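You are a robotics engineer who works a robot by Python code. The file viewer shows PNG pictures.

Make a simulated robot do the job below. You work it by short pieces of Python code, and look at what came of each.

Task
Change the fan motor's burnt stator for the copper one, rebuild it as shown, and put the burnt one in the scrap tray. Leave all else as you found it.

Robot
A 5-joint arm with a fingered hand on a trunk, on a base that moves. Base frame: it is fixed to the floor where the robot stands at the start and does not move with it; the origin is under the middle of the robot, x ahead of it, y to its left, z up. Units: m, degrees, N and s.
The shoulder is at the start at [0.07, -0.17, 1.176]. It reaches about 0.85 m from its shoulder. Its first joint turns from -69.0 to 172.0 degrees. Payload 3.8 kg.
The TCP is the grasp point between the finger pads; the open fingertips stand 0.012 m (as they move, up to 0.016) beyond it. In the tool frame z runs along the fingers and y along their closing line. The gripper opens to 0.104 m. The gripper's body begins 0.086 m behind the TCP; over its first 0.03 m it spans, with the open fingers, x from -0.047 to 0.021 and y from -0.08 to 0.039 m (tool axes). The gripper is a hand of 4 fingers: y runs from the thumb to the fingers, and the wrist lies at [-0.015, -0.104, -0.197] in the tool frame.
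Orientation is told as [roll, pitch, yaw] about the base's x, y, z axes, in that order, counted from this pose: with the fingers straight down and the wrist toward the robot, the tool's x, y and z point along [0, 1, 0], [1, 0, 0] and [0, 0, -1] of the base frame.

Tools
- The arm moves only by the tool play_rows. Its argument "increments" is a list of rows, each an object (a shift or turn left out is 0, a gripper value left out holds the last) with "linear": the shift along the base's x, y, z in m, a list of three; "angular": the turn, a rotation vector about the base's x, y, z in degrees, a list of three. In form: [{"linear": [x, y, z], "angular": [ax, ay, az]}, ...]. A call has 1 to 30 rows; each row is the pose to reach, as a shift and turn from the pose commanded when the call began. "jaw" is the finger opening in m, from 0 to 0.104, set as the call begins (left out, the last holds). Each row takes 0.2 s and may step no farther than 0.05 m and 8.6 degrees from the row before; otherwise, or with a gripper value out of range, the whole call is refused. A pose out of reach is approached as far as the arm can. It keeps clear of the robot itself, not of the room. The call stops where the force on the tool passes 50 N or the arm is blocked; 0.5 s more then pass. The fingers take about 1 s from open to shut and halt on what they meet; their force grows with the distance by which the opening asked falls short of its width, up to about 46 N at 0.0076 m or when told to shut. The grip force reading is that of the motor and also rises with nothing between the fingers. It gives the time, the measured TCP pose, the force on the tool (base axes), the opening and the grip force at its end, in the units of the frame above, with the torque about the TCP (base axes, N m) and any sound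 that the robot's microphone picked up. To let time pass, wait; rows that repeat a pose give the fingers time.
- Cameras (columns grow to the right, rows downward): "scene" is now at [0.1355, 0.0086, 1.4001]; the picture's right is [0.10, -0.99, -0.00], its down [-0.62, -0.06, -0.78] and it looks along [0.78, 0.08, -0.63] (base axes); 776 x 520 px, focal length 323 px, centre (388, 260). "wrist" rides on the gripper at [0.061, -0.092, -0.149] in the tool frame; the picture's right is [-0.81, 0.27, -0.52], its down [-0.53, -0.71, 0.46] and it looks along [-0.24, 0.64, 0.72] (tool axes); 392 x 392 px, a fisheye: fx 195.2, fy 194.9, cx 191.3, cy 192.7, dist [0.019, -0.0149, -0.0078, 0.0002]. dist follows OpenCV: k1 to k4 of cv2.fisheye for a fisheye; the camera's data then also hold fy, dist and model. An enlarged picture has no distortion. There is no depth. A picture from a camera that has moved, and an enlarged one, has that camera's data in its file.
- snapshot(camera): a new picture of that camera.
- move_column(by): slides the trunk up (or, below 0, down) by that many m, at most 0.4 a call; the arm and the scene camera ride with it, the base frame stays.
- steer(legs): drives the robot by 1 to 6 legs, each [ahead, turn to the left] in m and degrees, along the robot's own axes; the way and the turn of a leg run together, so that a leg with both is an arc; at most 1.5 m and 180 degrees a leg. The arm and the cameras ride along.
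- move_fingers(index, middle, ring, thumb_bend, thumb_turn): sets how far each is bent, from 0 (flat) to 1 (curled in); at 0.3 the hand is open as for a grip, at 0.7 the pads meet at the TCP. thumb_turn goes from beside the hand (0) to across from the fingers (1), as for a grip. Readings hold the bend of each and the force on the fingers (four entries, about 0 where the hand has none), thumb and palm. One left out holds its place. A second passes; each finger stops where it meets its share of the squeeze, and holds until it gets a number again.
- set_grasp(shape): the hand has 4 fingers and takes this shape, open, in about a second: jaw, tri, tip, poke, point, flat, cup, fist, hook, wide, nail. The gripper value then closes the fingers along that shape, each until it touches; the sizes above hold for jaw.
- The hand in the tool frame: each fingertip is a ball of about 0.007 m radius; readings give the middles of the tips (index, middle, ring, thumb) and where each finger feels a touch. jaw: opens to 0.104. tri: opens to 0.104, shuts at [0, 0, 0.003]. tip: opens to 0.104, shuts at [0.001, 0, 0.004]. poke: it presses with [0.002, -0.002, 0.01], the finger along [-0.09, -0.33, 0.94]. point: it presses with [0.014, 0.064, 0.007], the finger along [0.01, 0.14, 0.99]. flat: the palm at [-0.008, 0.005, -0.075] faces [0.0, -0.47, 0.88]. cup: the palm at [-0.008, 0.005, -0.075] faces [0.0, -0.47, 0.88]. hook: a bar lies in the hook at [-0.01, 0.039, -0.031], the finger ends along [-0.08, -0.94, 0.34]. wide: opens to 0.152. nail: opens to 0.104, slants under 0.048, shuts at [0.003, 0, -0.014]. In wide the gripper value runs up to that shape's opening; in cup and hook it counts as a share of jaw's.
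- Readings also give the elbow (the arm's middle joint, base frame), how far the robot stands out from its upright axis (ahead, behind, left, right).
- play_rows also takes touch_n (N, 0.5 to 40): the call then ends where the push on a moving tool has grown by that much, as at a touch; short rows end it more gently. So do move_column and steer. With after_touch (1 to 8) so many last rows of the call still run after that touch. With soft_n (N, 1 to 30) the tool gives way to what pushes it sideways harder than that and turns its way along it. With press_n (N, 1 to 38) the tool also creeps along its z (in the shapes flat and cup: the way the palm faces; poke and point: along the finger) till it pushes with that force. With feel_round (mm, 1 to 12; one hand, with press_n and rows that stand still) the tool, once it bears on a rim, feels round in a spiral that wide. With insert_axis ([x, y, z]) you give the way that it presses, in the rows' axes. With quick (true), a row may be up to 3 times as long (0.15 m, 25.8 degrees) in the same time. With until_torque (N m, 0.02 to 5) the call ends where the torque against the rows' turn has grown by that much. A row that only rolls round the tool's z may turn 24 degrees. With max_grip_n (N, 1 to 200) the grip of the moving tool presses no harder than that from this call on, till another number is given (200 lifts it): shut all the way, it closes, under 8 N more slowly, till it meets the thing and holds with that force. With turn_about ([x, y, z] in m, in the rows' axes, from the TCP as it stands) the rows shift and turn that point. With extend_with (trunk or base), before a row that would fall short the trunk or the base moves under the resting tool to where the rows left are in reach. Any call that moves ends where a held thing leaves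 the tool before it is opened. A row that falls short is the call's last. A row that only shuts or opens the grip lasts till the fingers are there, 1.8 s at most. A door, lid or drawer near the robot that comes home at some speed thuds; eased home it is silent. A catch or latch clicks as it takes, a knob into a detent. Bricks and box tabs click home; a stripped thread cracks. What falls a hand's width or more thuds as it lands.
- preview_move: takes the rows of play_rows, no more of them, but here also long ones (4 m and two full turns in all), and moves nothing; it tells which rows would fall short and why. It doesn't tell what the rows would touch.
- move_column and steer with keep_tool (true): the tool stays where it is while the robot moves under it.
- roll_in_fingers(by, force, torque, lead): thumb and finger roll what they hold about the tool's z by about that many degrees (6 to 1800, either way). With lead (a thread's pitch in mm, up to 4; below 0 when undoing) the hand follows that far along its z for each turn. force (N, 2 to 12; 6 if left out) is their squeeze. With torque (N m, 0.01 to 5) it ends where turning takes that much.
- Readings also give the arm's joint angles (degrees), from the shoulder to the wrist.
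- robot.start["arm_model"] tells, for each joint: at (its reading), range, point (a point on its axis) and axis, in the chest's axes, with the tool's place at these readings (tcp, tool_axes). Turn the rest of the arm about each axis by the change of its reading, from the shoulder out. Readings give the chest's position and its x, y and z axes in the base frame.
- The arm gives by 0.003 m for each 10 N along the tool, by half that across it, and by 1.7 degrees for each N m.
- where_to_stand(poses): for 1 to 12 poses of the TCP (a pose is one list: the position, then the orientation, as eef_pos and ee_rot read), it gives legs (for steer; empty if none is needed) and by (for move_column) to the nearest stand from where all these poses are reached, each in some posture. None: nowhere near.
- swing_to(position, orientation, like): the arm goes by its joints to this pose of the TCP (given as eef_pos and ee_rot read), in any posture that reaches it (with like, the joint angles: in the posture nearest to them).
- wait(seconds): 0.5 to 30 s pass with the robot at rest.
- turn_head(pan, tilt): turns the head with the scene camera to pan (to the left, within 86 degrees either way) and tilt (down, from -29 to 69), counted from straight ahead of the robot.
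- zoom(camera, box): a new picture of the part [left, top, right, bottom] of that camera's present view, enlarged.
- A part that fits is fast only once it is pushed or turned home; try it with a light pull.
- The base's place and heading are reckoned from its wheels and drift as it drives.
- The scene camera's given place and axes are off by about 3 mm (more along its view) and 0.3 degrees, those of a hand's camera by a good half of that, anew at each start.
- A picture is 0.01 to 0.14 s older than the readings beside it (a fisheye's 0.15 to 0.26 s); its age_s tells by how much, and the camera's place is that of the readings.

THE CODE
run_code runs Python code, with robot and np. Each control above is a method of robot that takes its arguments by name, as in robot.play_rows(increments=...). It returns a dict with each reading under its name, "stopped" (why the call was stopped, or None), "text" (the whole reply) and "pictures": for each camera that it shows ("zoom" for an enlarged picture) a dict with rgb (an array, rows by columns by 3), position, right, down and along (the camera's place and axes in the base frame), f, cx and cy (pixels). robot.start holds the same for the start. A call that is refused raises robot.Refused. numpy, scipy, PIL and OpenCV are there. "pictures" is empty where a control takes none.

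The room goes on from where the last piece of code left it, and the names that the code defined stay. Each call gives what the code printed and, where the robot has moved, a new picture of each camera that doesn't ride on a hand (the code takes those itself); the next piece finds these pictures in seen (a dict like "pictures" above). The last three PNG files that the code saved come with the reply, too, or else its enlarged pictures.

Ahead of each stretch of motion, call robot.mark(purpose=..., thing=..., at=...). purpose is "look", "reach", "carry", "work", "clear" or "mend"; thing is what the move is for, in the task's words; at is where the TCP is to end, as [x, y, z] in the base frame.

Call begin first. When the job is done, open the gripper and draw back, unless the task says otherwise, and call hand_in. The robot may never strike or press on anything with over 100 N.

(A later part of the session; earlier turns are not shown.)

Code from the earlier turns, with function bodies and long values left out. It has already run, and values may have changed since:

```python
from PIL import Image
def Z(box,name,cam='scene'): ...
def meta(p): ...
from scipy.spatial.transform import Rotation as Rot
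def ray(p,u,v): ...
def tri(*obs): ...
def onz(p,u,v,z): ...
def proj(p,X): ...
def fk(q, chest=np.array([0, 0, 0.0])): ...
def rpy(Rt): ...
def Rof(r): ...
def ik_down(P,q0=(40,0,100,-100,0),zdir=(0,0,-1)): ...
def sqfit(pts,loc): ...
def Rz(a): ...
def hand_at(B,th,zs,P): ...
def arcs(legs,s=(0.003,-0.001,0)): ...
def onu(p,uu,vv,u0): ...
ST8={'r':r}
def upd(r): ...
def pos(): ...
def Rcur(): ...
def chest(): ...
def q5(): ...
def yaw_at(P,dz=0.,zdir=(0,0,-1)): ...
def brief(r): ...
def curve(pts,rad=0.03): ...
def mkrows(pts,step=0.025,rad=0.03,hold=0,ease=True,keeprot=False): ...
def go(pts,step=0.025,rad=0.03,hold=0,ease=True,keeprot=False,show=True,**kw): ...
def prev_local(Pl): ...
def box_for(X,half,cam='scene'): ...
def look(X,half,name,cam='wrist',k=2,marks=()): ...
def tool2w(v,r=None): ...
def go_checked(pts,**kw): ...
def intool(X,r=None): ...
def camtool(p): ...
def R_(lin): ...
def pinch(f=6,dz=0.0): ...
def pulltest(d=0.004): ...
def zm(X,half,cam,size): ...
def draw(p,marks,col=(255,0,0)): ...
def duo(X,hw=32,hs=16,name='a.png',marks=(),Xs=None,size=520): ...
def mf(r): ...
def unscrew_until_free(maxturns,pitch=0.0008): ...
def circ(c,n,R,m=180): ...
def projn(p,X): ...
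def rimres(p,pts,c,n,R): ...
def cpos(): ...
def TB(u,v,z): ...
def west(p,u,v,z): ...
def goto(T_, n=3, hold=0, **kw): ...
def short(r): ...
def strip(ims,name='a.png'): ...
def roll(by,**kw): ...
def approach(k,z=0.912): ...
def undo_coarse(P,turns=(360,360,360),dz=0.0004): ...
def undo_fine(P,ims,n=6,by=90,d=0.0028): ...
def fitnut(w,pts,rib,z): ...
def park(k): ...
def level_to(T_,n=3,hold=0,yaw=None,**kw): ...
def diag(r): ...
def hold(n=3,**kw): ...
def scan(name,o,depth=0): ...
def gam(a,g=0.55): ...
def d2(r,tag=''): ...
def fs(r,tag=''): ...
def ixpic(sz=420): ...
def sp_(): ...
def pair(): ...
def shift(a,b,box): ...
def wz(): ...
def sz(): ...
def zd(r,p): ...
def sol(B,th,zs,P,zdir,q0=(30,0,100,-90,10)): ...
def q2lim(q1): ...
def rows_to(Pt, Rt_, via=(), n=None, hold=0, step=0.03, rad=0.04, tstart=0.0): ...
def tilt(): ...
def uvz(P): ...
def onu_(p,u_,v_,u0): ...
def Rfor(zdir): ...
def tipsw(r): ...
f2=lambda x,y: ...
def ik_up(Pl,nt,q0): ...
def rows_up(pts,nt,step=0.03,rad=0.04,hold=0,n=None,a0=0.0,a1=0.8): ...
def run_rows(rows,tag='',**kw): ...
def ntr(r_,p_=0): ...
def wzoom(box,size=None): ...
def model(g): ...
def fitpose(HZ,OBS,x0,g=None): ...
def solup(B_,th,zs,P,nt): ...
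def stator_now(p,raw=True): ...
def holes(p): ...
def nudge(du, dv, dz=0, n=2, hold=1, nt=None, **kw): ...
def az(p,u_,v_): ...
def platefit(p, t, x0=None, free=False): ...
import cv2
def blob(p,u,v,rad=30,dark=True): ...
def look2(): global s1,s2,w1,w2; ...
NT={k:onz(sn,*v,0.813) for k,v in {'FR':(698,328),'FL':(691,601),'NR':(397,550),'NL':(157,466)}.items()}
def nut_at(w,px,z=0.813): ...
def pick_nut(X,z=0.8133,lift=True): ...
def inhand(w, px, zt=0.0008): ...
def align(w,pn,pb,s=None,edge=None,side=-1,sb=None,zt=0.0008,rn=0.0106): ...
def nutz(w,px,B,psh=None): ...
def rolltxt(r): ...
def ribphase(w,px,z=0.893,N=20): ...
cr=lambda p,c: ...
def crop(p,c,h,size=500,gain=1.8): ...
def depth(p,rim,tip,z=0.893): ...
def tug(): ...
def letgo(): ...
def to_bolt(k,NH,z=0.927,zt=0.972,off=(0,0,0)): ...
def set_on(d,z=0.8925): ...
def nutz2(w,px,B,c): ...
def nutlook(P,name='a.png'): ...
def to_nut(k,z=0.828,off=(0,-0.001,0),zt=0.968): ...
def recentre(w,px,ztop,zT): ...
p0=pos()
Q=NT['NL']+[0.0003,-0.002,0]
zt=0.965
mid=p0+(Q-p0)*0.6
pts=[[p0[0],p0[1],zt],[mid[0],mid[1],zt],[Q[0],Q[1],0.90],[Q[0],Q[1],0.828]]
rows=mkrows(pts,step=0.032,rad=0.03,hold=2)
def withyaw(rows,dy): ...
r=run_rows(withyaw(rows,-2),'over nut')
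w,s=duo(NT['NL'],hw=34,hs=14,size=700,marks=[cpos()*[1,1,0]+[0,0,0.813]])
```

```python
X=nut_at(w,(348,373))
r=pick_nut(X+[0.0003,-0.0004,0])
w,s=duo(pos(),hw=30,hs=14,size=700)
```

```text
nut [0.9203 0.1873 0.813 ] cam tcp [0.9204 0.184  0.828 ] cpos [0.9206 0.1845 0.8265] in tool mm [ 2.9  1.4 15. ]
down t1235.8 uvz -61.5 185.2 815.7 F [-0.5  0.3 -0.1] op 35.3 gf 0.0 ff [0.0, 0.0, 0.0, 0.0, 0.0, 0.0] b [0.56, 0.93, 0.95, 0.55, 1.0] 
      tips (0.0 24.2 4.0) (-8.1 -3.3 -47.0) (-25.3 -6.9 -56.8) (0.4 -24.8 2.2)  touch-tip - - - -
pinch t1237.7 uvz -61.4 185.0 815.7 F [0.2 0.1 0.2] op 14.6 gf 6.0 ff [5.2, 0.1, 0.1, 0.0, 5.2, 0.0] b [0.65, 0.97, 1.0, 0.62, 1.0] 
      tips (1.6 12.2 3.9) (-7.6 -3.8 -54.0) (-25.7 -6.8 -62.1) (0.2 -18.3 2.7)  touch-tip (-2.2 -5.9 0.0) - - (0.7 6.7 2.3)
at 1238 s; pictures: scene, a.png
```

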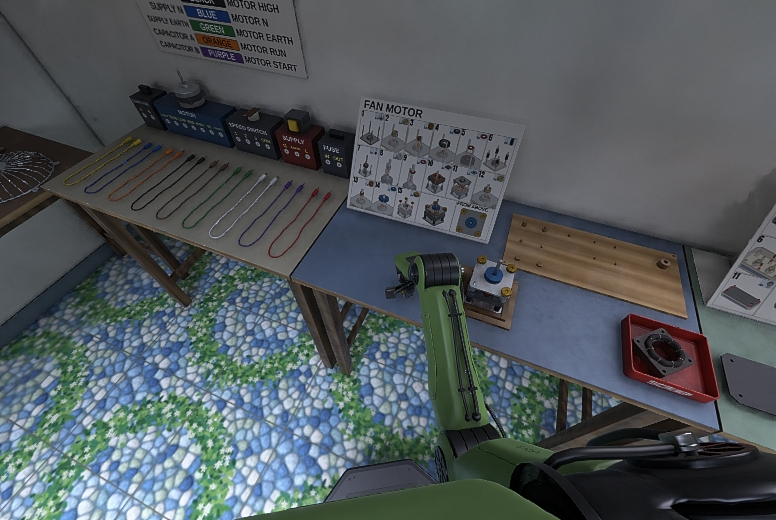

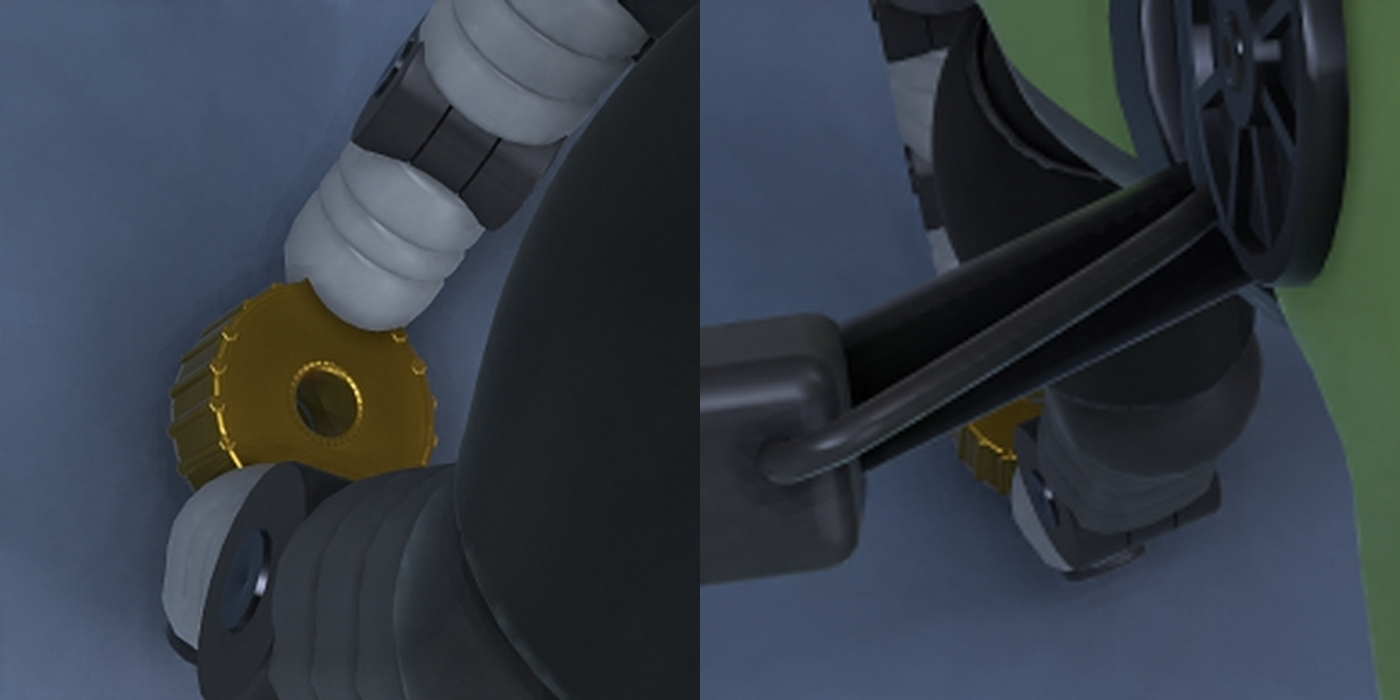

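```python
print(cpos(),inhand(w,(327,403),0.003)*1e3)
robot.mark(purpose='mend',thing='brass thumb nut',at=[0.9205,0.1885,0.8135])
r=upd(robot.play_rows(increments=[R_([0,0,0]),R_([-0.0005,0,-0.0021])],jaw=0.027));d2(r,'lower');print(cpos())
r=pinch(6);d2(r,'pinch');print(cpos())
w,s=duo(pos(),hw=30,hs=14,size=700)
```

```text
[0.9217 0.1889 0.8155] [ 0.7948 -5.8403  3.    ]
lower t1239.2 uvz -60.6 184.7 814.1 F [-0.9  0.4 -0.3] op 26.0 gf 0.1 ff [0.0, 0.0, 0.0, 0.0, 0.1, 0.0] b [0.59, 0.93, 0.95, 0.6, 1.0] 
      tips (-0.1 20.9 3.5) (-8.6 -3.8 -47.5) (-25.3 -6.8 -55.4) (0.2 -21.1 2.9)  touch-tip - - - -
[0.9224 0.1885 0.8138]
pinch t1240.7 uvz -60.5 184.5 813.8 F [-0.   0.1  0.3] op 15.6 gf 5.9 ff [5.4, 0.0, 0.0, 0.0, 5.6, 0.0] b [0.64, 0.97, 1.0, 0.64, 1.0] 
      tips (0.2 13.9 4.4) (-8.2 -2.6 -54.0) (-25.1 -7.1 -62.2) (0.5 -17.0 3.3)  touch-tip (-0.7 -4.4 -0.5) - - (0.4 6.0 -0.4)
[0.9225 0.1883 0.8136]
at 1241 s; pictures: scene, a.png
```

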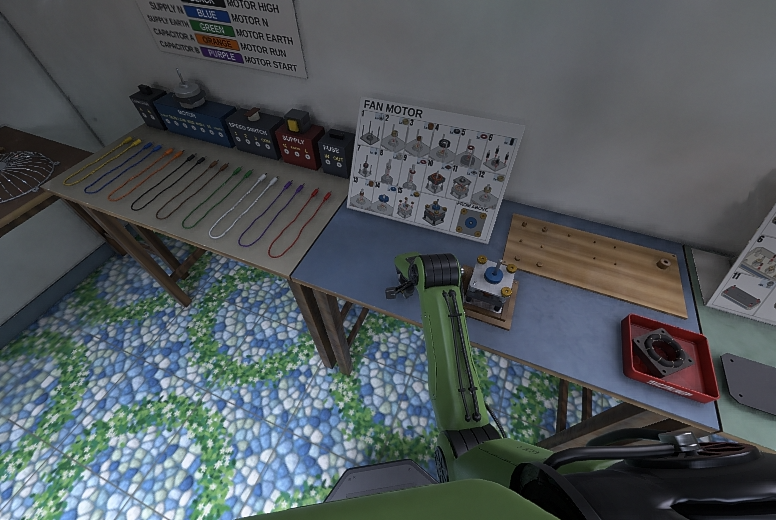

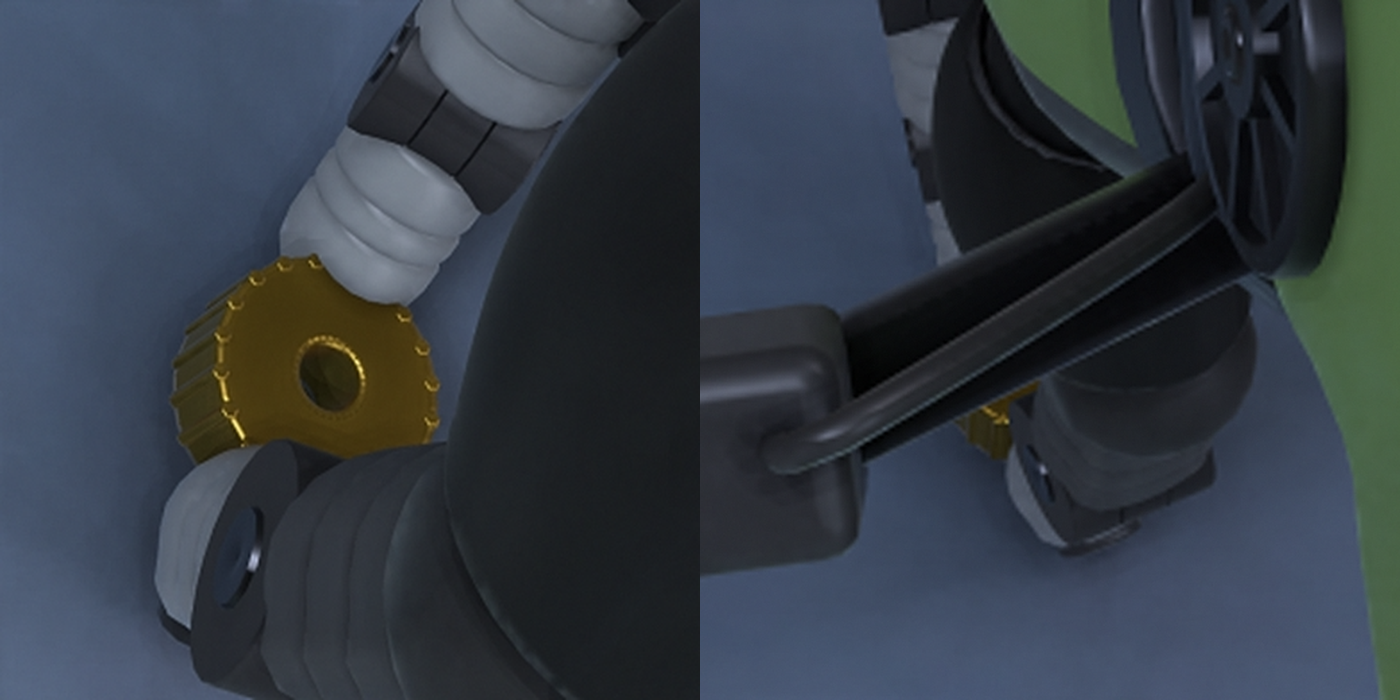

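```python
NH=inhand(w,(331,378));print(NH*1e3)
c,Rch=chest();TH=18.7
Tw=np.array([0.9235,0.0355,0.958]);Pre=c*[1,1,0]+Rz(TH)@(Tw-c*[1,1,0]);print(Pre)
robot.mark(purpose='carry',thing='brass thumb nut',at=[0.9235,0.0355,0.897])
p0=pos()
r=go_checked([[p0[0],p0[1],0.87],Pre],step=0.03,rad=0.04,show=False);d2(r,'lift');print(r['ee_rot'],r['joint angles'])
if not r['stopped'] and r['finger forces'][0]>1:
    r=upd(robot.steer(legs=[[0,-TH]]));d2(r,'turn');print(r['robot x, y, heading'],r['ee_rot'],r['eef_pos'],r['chest position'])
    w,s=duo(np.array([0.921,0.035,0.915]),hw=44,hs=22,size=760)
```

```text
[ 1.0774 -4.3258  0.8   ]
[0.9182 0.2139 0.958 ]
lift t1242.6 uvz -65.8 208.9 956.1 F [-0.8 -0.1 -0.8] op 16.0 gf 6.5 ff [5.4, 0.0, 0.0, 0.0, 5.3, 0.0] b [0.64, 1.0, 1.0, 0.64, 1.0] 
      tips (0.2 13.9 4.4) (-7.4 -1.8 -57.9) (-25.6 -4.6 -64.9) (0.5 -17.0 3.3)  touch-tip (-0.3 -5.3 -0.4) - - (0.1 6.3 -0.5)
[0.0, 0.2, 35.5] [24.0, -9.5, 0.0, 113.1, 0.0, -101.4, -14.6]
turn t1244.4 uvz -30.1 35.6 955.3 F [-0.6  0.9 -0.1] op 16.0 gf 6.4 ff [5.3, 0.1, 0.0, 0.0, 5.3, 0.0] b [0.65, 1.0, 1.0, 0.64, 1.0] 
      tips (0.2 13.9 4.4) (-7.4 -1.8 -57.9) (-25.6 -4.6 -64.9) (0.5 -17.0 3.3)  touch-tip (-0.5 -5.0 -0.4) - - (0.4 6.8 -0.6)
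[0.3796, 0.1074, 1.3] [0.0, 0.1, 17.0] [0.925, 0.0366, 0.9553] [0.3792, 0.1086, 1.2609]
at 1244 s; pictures: scene, a.png
```

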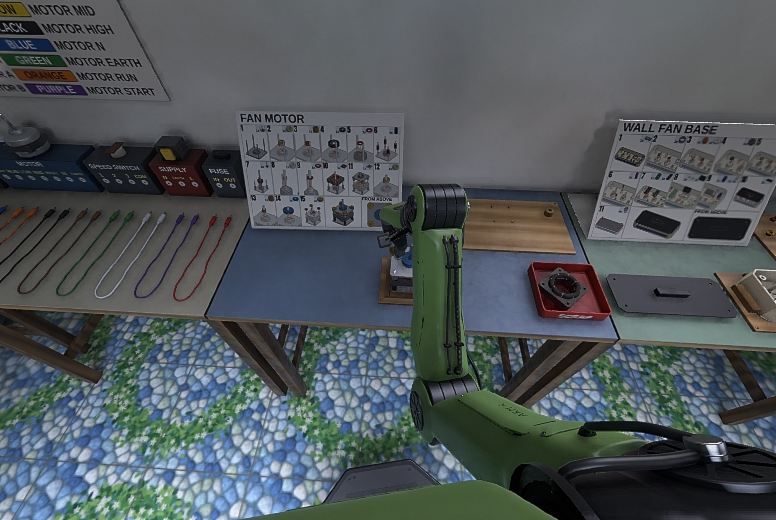

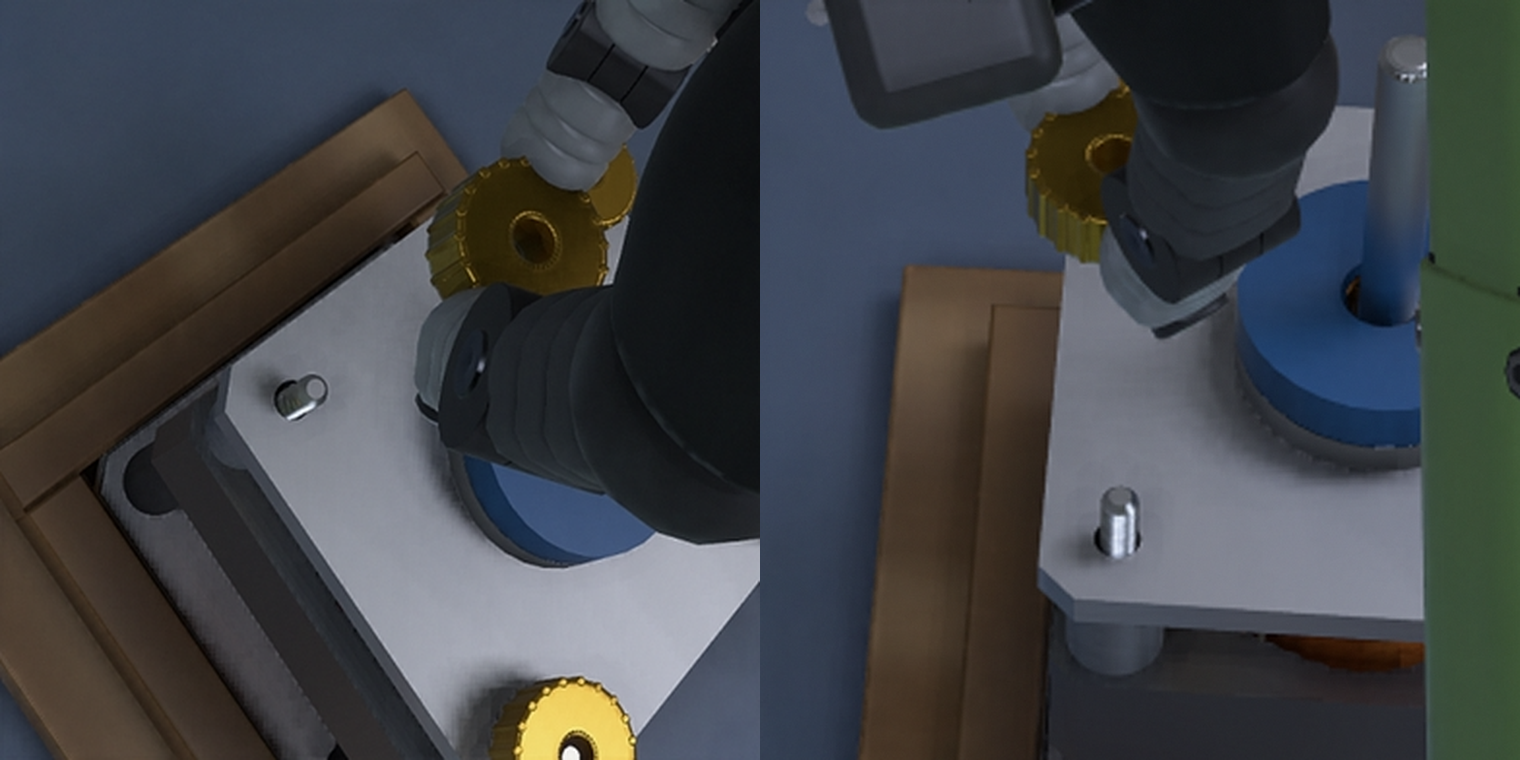

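```python
dd=align(w,(538,240),(314,387),s,(1026,172),1,[(1121,496),(1118,540)])
w0,s0=w,s;B=onz(w,314,387,0.8905);REF0=[onz(w,231,368,0.8815),onz(w,225,413,0.8815)]
T=cpos()+dd;T[2]-=0.008
r=goto(T,n=2);d2(r,'shift')
r=upd(robot.move_column(by=0.907-cpos()[2]));d2(r,'low');print(T,cpos(),r['ee_rot'],r['chest position'])
w,s=duo(pos()-[0,0,0.012],hw=44,hs=16,size=760)
```

```text
in hand [ 0.6 -3.8  0.8] wrist: bolt-nut xy mm [-4.11 -0.13] bolt [0.9188 0.0365 0.8905]
  across wrist view -1.36 along -3.89 view dir [ 0.95 -0.3 ]
  across scene view -1.76 (wrist says -0.76) view dir [ 0.99 -0.15]
  best [-3.84 -0.71]
shift t1245.7 uvz -33.7 34.4 947.0 F [ 0.   0.3 -1. ] op 16.0 gf 6.2 ff [5.3, 0.0, 0.0, 0.1, 5.3, 0.1] b [0.65, 1.0, 1.0, 0.64, 1.0] 
      tips (0.2 13.9 4.4) (-7.4 -1.8 -57.9) (-25.6 -4.6 -64.9) (0.5 -17.0 3.3)  touch-tip (-0.4 -5.2 -0.5) - - (0.8 6.2 -0.5)
low t1246.8 uvz -32.3 34.4 908.0 F [ 0.4 -0.7 -0.5] op 16.0 gf 6.3 ff [5.4, 0.0, 0.0, 0.0, 5.3, 0.0] b [0.65, 1.0, 1.0, 0.64, 1.0] 
      tips (0.2 13.9 4.4) (-7.4 -1.8 -57.9) (-25.6 -4.6 -64.9) (0.5 -17.0 3.3)  touch-tip (0.7 -5.4 0.0) - - (-0.2 5.8 -0.5)
[0.922  0.0362 0.9471] [0.9218 0.0356 0.908 ] [-0.1, 0.2, 16.9] [0.3787, 0.1099, 1.2207]
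at 1247 s; pictures: scene, a.png
```

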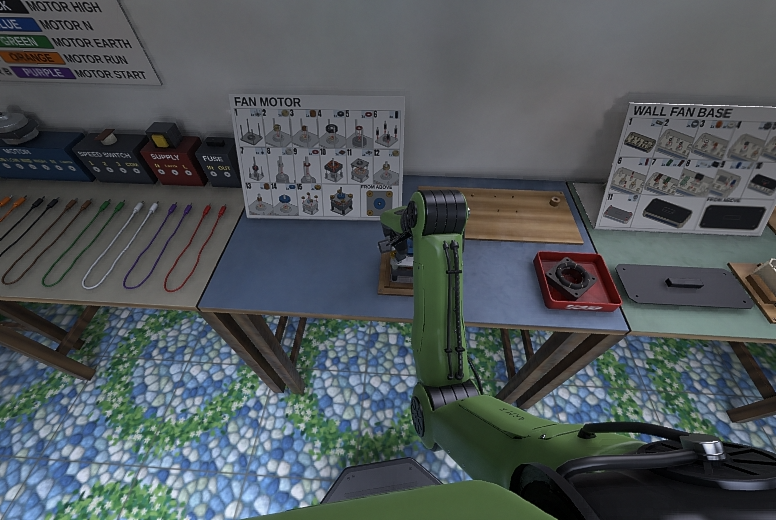

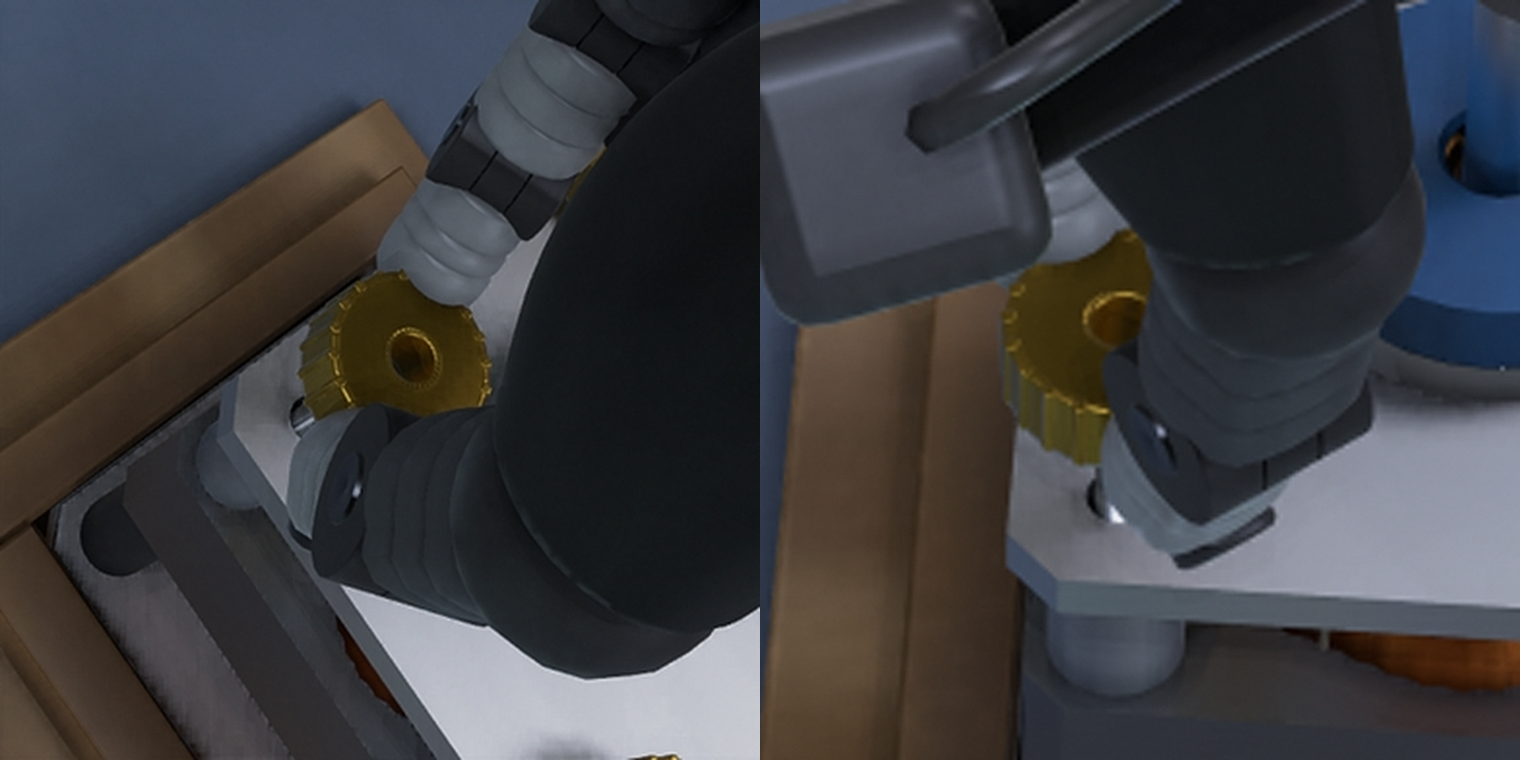

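```python
a,e=camtool(w);N=a+Rof(e)@inhand(w,(415,358));print('in hand',inhand(w,(415,358))*1e3)
c1=onz(w,238,377,0.8815)-REF0[0];c2_=onz(w,232,431,0.8815)-REF0[1];c3_=onz(w,290,418,0.8815)-onz(w0,274,398,0.8815)
print('raw',(B-N)[:2]*1e3,' corner1',(B+c1-N)[:2]*1e3,' corner2',(B+c2_-N)[:2]*1e3,'hole',(B+c3_-N)[:2]*1e3)
D=np.linalg.norm((N-s['position'])[:2])
print('scene: bolt left edge',az(s,1100,500),'before: tip-left edge',az(s0,1121,496)-az(s0,1099,535))
ab=az(s,1008,538)+(az(s0,1120,510)-az(s0,1040,570))
print('scene across',np.radians(ab-az(s,1119,321))*D*1e3,np.radians(ab-az(s,1002,330))*D*1e3+10.6)
```

```text
in hand [ 0.8614 -3.9729  0.8   ]
raw [1.8712 1.526 ]  corner1 [0.0936 0.4264]  corner2 [-0.1446  0.4855] hole [-0.2258  0.0866]
scene: bolt left edge 1.8049968442469044 before: tip-left edge -0.36787255482911685
scene across -0.6000210875063344 -0.2582442594030496
at 1247 s; pictures: none, as the robot has not moved
```

```python
r=set_on([0,0])
w,s=duo(pos()-[0,0,0.006],hw=30,hs=14,size=760)
```

```text
down t1249.0 uvz -33.9 34.4 898.3 F [ 0.7  0.1 -0.5] op 17.1 gf 6.2 ff [5.5, 0.0, 0.0, 0.1, 5.3, 0.1] b [0.63, 1.0, 1.0, 0.63, 1.0] stopped in row 8: the force on the tool changed by as much as was asked; the commanded pose now lies on the row's line, as far along as the tool got
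      tips (-0.2 15.0 4.1) (-8.4 -2.0 -59.2) (-24.7 -4.0 -66.4) (1.4 -15.2 2.5)  touch-tip (0.4 -5.1 -0.2) - - (-0.8 6.0 -0.3)
[0.9214 0.0359 0.8982] None
at 1249 s; pictures: scene, a.png
```

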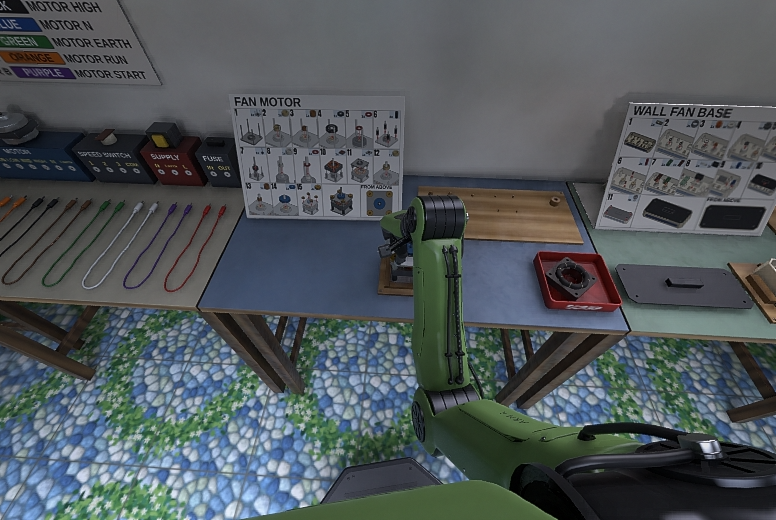

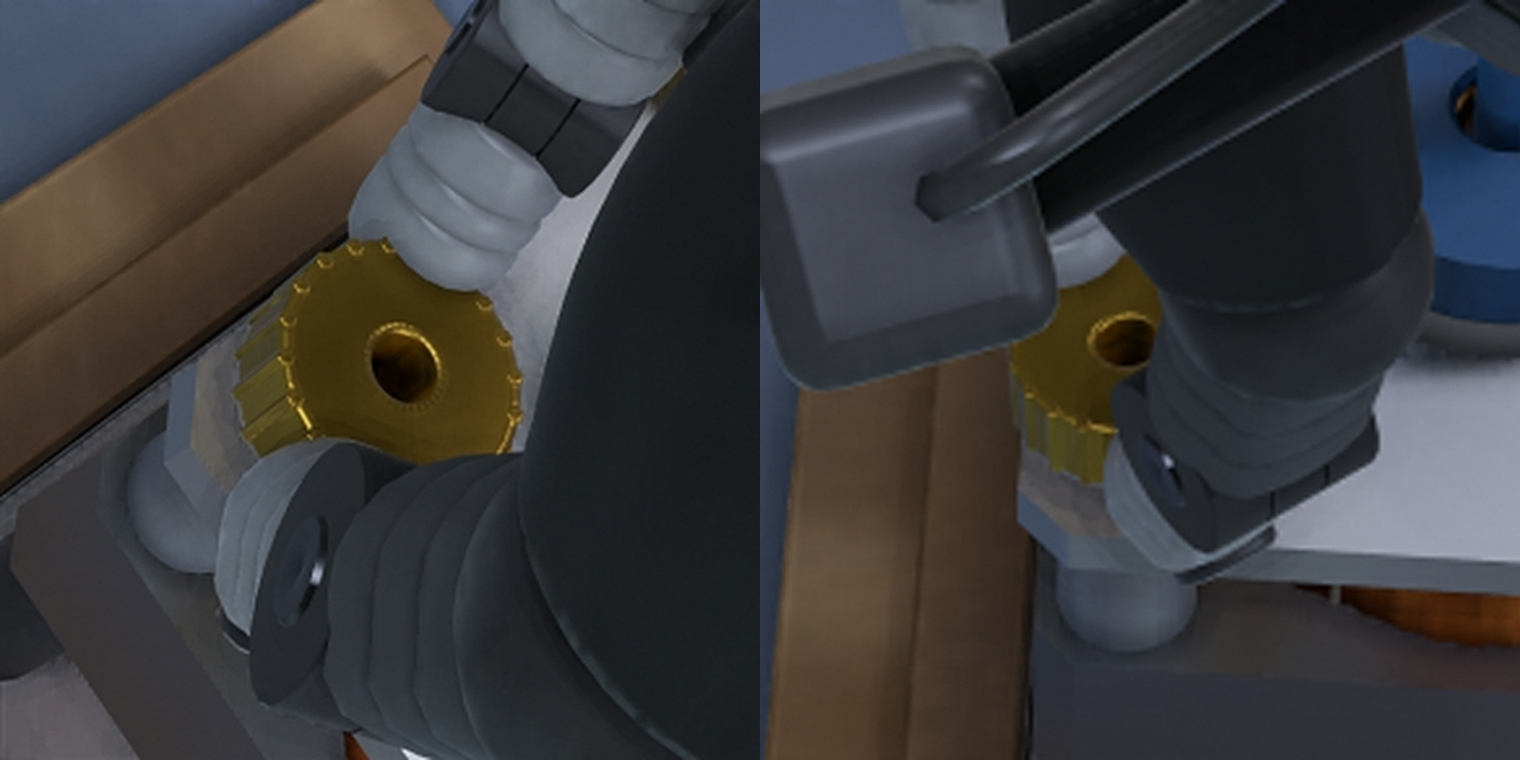

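```python
robot.mark(purpose='work',thing='brass thumb nut',at=[0.9215,0.036,0.894])
r=upd(robot.play_rows(increments=[R_([0,0,-0.001]),R_([0,0,-0.002])]));d2(r,'bear');print(cpos())
if abs(mf(r)[:2]).max()<3.5 and mf(r)[2]<5:
    r=roll(180,force=5);d2(r,'roll');print(cpos())
PN=[0.918,0.036,0.892]
w1_=nutlook(PN);Image.fromarray(np.clip(w1_['rgb']*1.6,0,255).astype(np.uint8)).save('a.png')
```

```text
bear t1249.9 uvz -33.7 34.9 896.7 F [ 1.5 -0.1  0.9] op 14.3 gf 6.3 ff [5.4, 0.0, 0.1, 0.0, 4.7, 0.1] b [0.63, 1.0, 1.0, 0.64, 1.0] 
      tips (-0.2 15.0 4.1) (-8.4 -2.0 -59.2) (-24.7 -4.0 -66.4) (0.3 -14.7 3.4)  touch-tip (0.4 -5.0 -0.5) - - (0.0 5.9 -1.1)
[0.9211 0.0356 0.8958]
roll None 178.0 5 [0.9209, 0.0367, 0.8963] [-0.6, -0.1, 0.5] 0.0231 []
roll t1260.7 uvz -34.1 35.0 896.3 F [-0.6 -0.1  0.5] op 23.1 gf 0.0 ff [0.0, 0.0, 0.0, 0.0, 0.0, 0.0] b [0.61, 0.96, 0.98, 0.62, 1.0] 
      tips (3.6 18.7 4.3) (-8.3 -2.0 -51.1) (-25.1 -5.2 -59.9) (-3.8 -19.5 2.6)  touch-tip - - - -
[0.9207 0.0357 0.8955]
at 1261 s; pictures: scene, a.png
```

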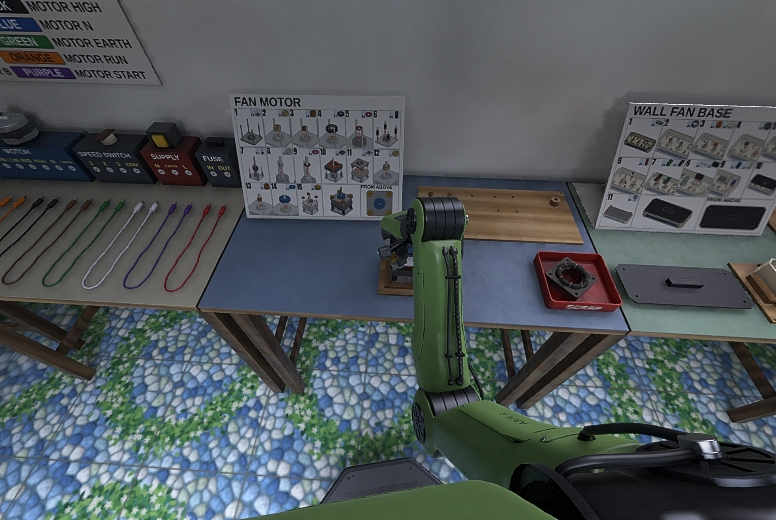

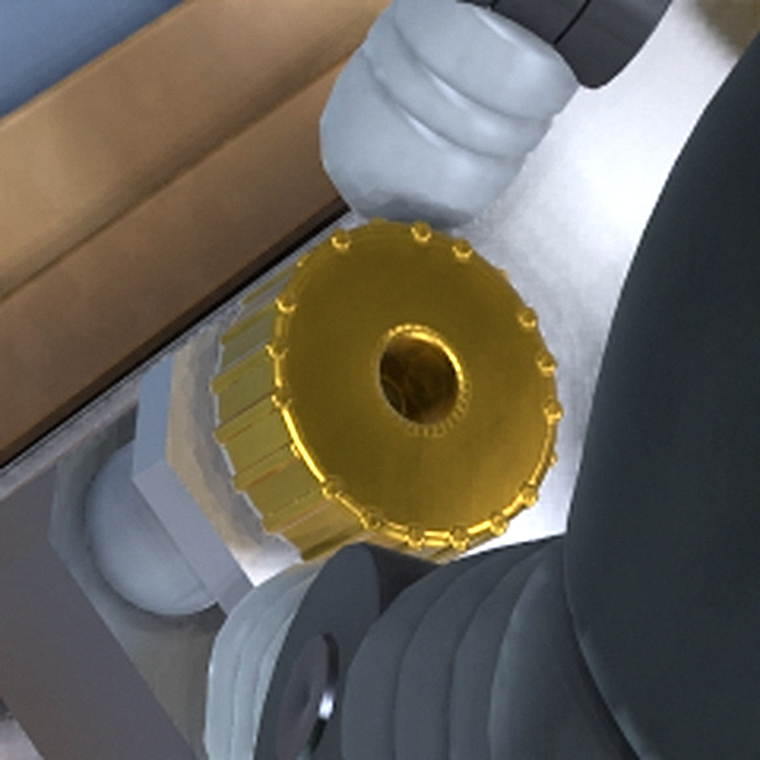

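```python
recentre(w1_,(421,380),0.8952,0.8938)
r=roll(470,force=6);d2(r,'roll');print(cpos())
w2_=nutlook(PN);Image.fromarray(np.clip(w2_['rgb']*1.6,0,255).astype(np.uint8)).save('a.png')
```

```text
nut in tool [ 0.2 -2.9  0.2]
centre t1261.3 uvz -33.7 35.7 894.3 F [-0.6  0.5  0.4] op 23.9 gf 0.1 ff [0.0, 0.1, 0.1, 0.0, 0.0, 0.0] b [0.6, 0.93, 0.95, 0.6, 1.0] 
      tips (0.0 20.1 3.8) (-9.2 -4.6 -47.0) (-24.8 -6.8 -54.9) (-0.6 -19.6 2.8)  touch-tip - - - -
[-0.0435  0.3999 -1.6623] [0.9215 0.0363 0.8949]
roll None 475.0 12 [0.9219, 0.0376, 0.894] [0.1, -0.4, -0.9] 0.0228 []
roll t1288.0 uvz -33.3 36.0 894.0 F [ 1.  -0.1  0.2] op 22.8 gf 0.0 ff [0.1, 0.1, 0.0, 0.0, 0.0, 0.0] b [0.61, 0.96, 0.97, 0.63, 1.0] 
      tips (6.5 17.5 4.4) (-8.3 -2.5 -52.0) (-25.5 -6.0 -59.2) (-5.8 -18.4 2.8)  touch-tip - - - -
[0.9219 0.0366 0.8947]
at 1288 s; pictures: scene, a.png
```

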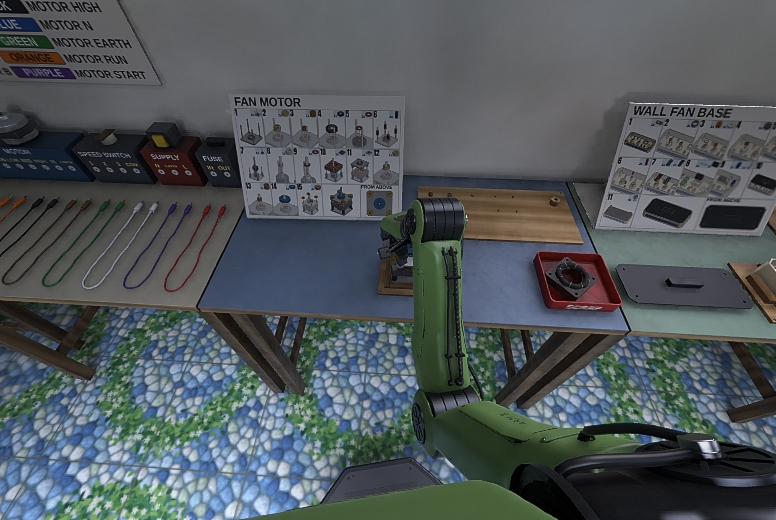

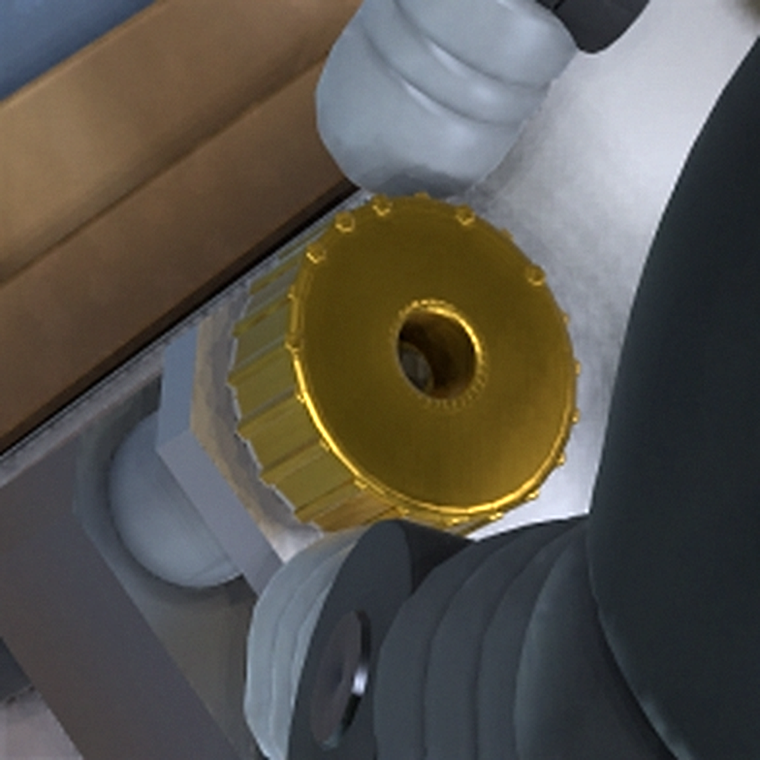

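```python
print(depth(w2_,(439,355),(409,370)))
r=upd(robot.play_rows(increments=[R_([0,0,-0.0006])]));d2(r,'lower');print(cpos())
r=roll(470,force=6);d2(r,'roll');print(cpos())
def holecrop(p):
    # crop round the nut's hole: the darkest blob inside the brass disc
    g=p['rgb'].astype(float);m=((g[...,0]-g[...,2])>45)&(g[...,1]>0.62*g[...,0])&(g[...,2]<0.35*g[...,0])
    m=cv2.morphologyEx(m.astype(np.uint8),cv2.MORPH_CLOSE,np.ones((5,5)));n,lab,st,ce=cv2.connectedComponentsWithStats(m);i=1+np.argmax(st[1:,4])
    return ce[i]+[20,-5]
w3_=nutlook(PN);cc=holecrop(w3_);c3=crop(w3_,cc,80,760,2.0);print(cc)
Image.fromarray(np.hstack([np.clip(w3_['rgb']*1.6,0,255).astype(np.uint8),c3['rgb']])).save('a.png')
```

```text
(np.float64(3.73), np.float64(0.17))
lower t1288.3 uvz -33.4 35.9 894.1 F [ 0.1 -0.1 -0.2] op 23.9 gf 0.2 ff [0.0, 0.0, 0.1, 0.1, 0.0, 0.1] b [0.59, 0.93, 0.95, 0.6, 1.0] 
      tips (0.1 20.3 3.9) (-7.8 -3.2 -47.6) (-24.9 -7.5 -55.8) (0.1 -20.6 2.5)  touch-tip - - - -
[0.9219 0.0365 0.8947]
roll None 470.0 12 [0.9214, 0.0368, 0.8936] [-0.4, -1.2, -0.1] 0.0218 []
roll t1314.7 uvz -33.7 35.2 893.6 F [0.1 0.2 0.3] op 21.8 gf 0.0 ff [0.0, 0.1, 0.1, 0.1, 0.0, 0.0] b [0.61, 0.93, 0.95, 0.64, 1.0] 
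      tips (6.5 19.0 4.6) (-8.5 -1.6 -47.4) (-24.9 -7.5 -55.8) (-7.5 -18.2 2.7)  touch-tip - - - -
[0.9214 0.0363 0.8938]
[441.3236 369.939 ]
at 1315 s; pictures: scene, a.png
```

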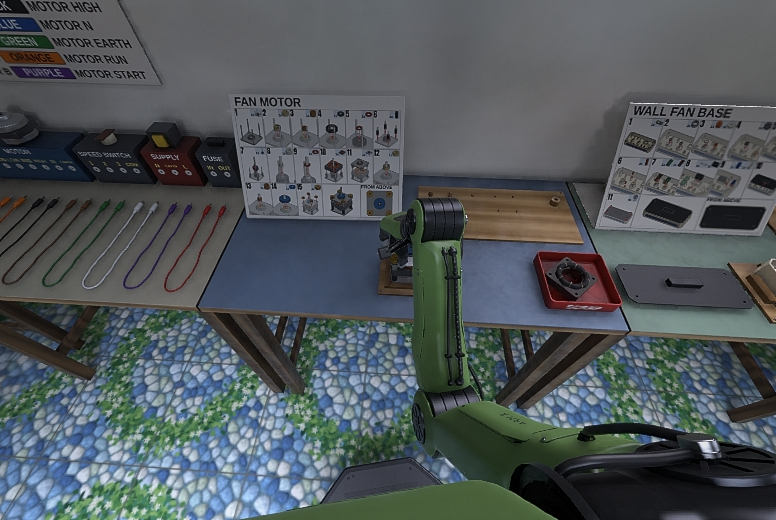

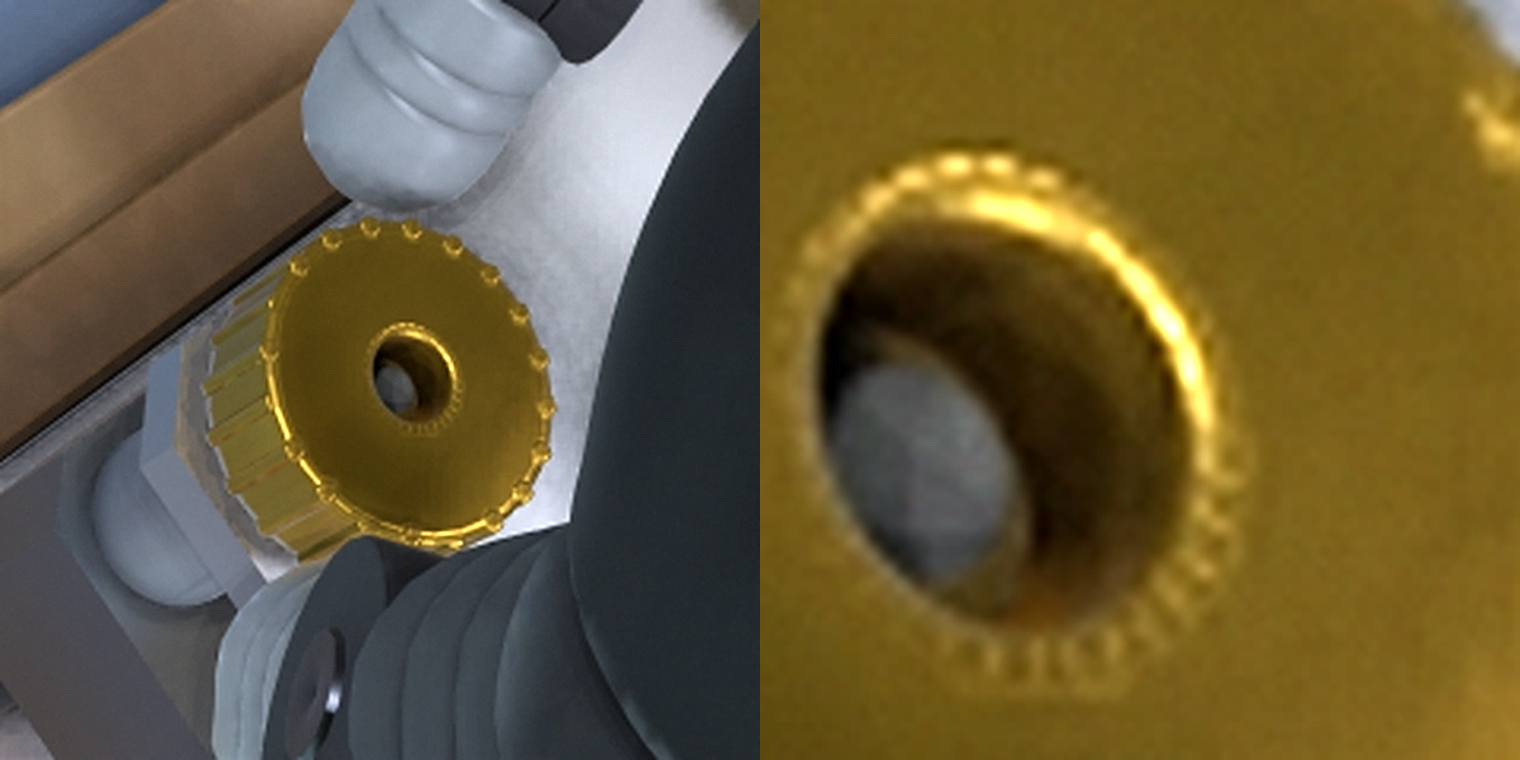

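```python
print(depth(c3,(256,422),(160,472)))
r=roll(340,force=7);d2(r,'roll');print(cpos())
w4_=nutlook(PN);c4=crop(w4_,(409,381),70,760,2.0);print(ribphase(w4_,(409,381)))
Image.fromarray(np.hstack([np.clip(w4_['rgb']*1.6,0,255).astype(np.uint8),c4['rgb']])).save('a.png')
```

```text
(np.float64(2.51), np.float64(0.09))
roll None 340.0 10 [0.9214, 0.0367, 0.8935] [-0.5, -0.4, 0.6] 0.0184 []
roll t1337.5 uvz -33.6 35.1 893.5 F [ 0.1 -0.1  0.2] op 18.4 gf 0.0 ff [0.0, 0.0, 0.1, 0.1, 0.0, 0.0] b [0.62, 0.96, 0.98, 0.65, 1.0] 
      tips (7.2 16.7 4.5) (-8.4 -3.3 -52.4) (-24.7 -5.7 -59.8) (-6.8 -17.6 3.2)  touch-tip - - - -
[0.9214 0.0362 0.8938]
(5.43, 19, 1731)
at 1338 s; pictures: scene, a.png
```

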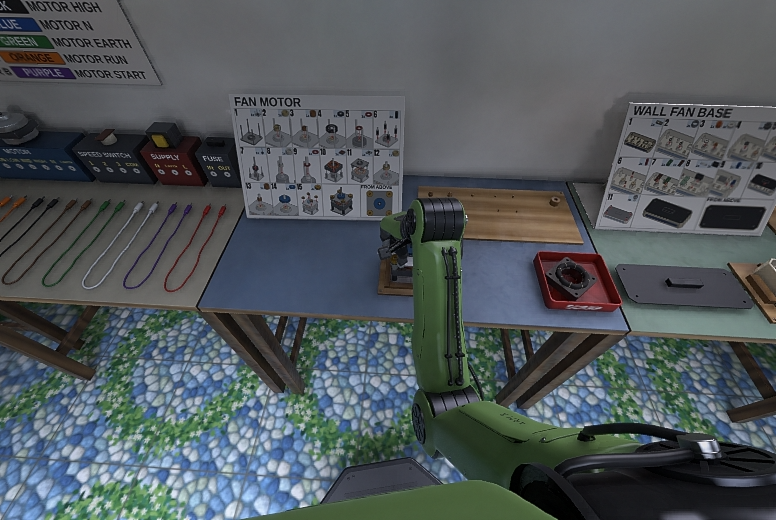

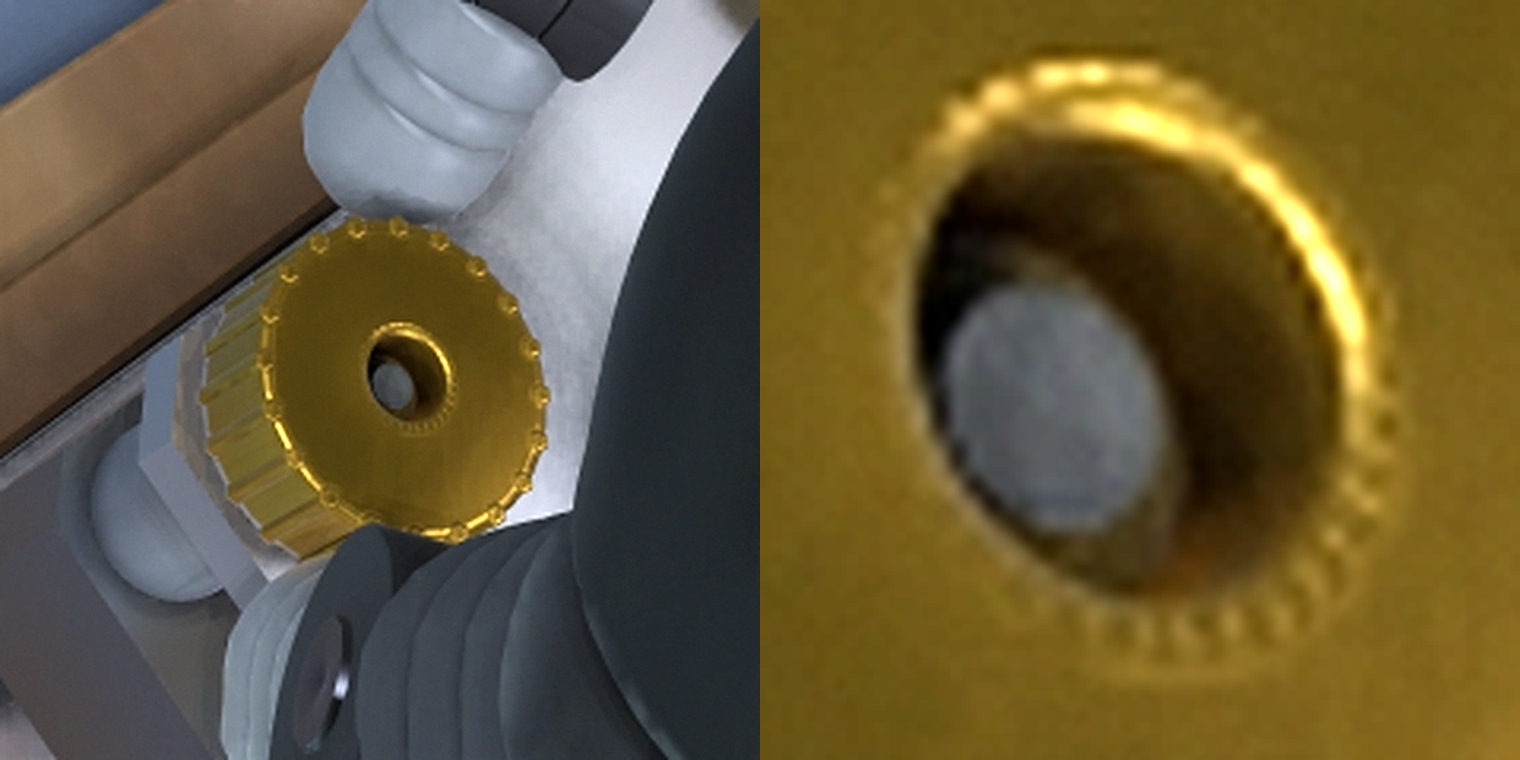

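```python
print(depth(c4,(379,368),(295,408)),ribphase(w4_,(408,379)))
r=roll(45,force=8);d2(r,'roll')
w5_=nutlook(PN);print(ribphase(w5_,(408,379)))
r=upd(robot.play_rows(increments=[R_([0,0,0])]*2,jaw=0.0,max_grip_n=8));d2(r,'pinch')
r=pulltest(0.0025);d2(r,'pull')
w6_=nutlook(PN)
Image.fromarray(np.clip(np.hstack([w5_['rgb'],w6_['rgb']])*1.6,0,255).astype(np.uint8)).save('a.png')
```

```text
(np.float64(1.88), np.float64(0.11)) (4.56, 19, 1645)
roll None 47.0 3 [0.9213, 0.0367, 0.8934] [0.4, -0.4, 0.1] 0.0183 []
roll t1346.5 uvz -33.7 35.0 893.4 F [-0.5 -0.3  0.1] op 18.3 gf 0.0 ff [0.0, 0.0, 0.0, 0.0, 0.0, 0.1] b [0.62, 0.95, 0.97, 0.66, 1.0] 
      tips (7.5 17.5 3.7) (-9.0 -2.8 -51.5) (-24.9 -6.8 -59.0) (-7.8 -17.3 4.4)  touch-tip - - - -
(14.34, 20, 1963)
pinch t1347.8 uvz -35.2 35.0 894.2 F [-1.2 -0.6 -0.1] op 11.0 gf 7.9 ff [8.0, 0.0, 0.1, 0.0, 10.2, 0.0] b [0.63, 0.97, 0.99, 0.67, 1.0] 
      tips (0.0 15.0 3.8) (-8.4 -4.3 -52.5) (-25.5 -5.5 -60.9) (-0.3 -13.5 3.9)  touch-tip (1.0 -4.2 0.2) - - (-1.2 4.9 0.2)
pull t1349.2 uvz -34.0 34.5 894.3 F [-3.1 -1.5 -2.7] op 11.0 gf 7.7 ff [7.0, 0.0, 0.1, 0.1, 10.2, 0.0] b [0.63, 1.0, 1.0, 0.67, 1.0] 
      tips (0.0 15.0 3.8) (-8.6 -3.0 -59.1) (-25.3 -4.0 -66.5) (-0.3 -13.5 3.9)  touch-tip (1.6 -3.4 -0.3) - - (-0.1 4.1 0.0)
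at 1349 s; pictures: scene, a.png
```

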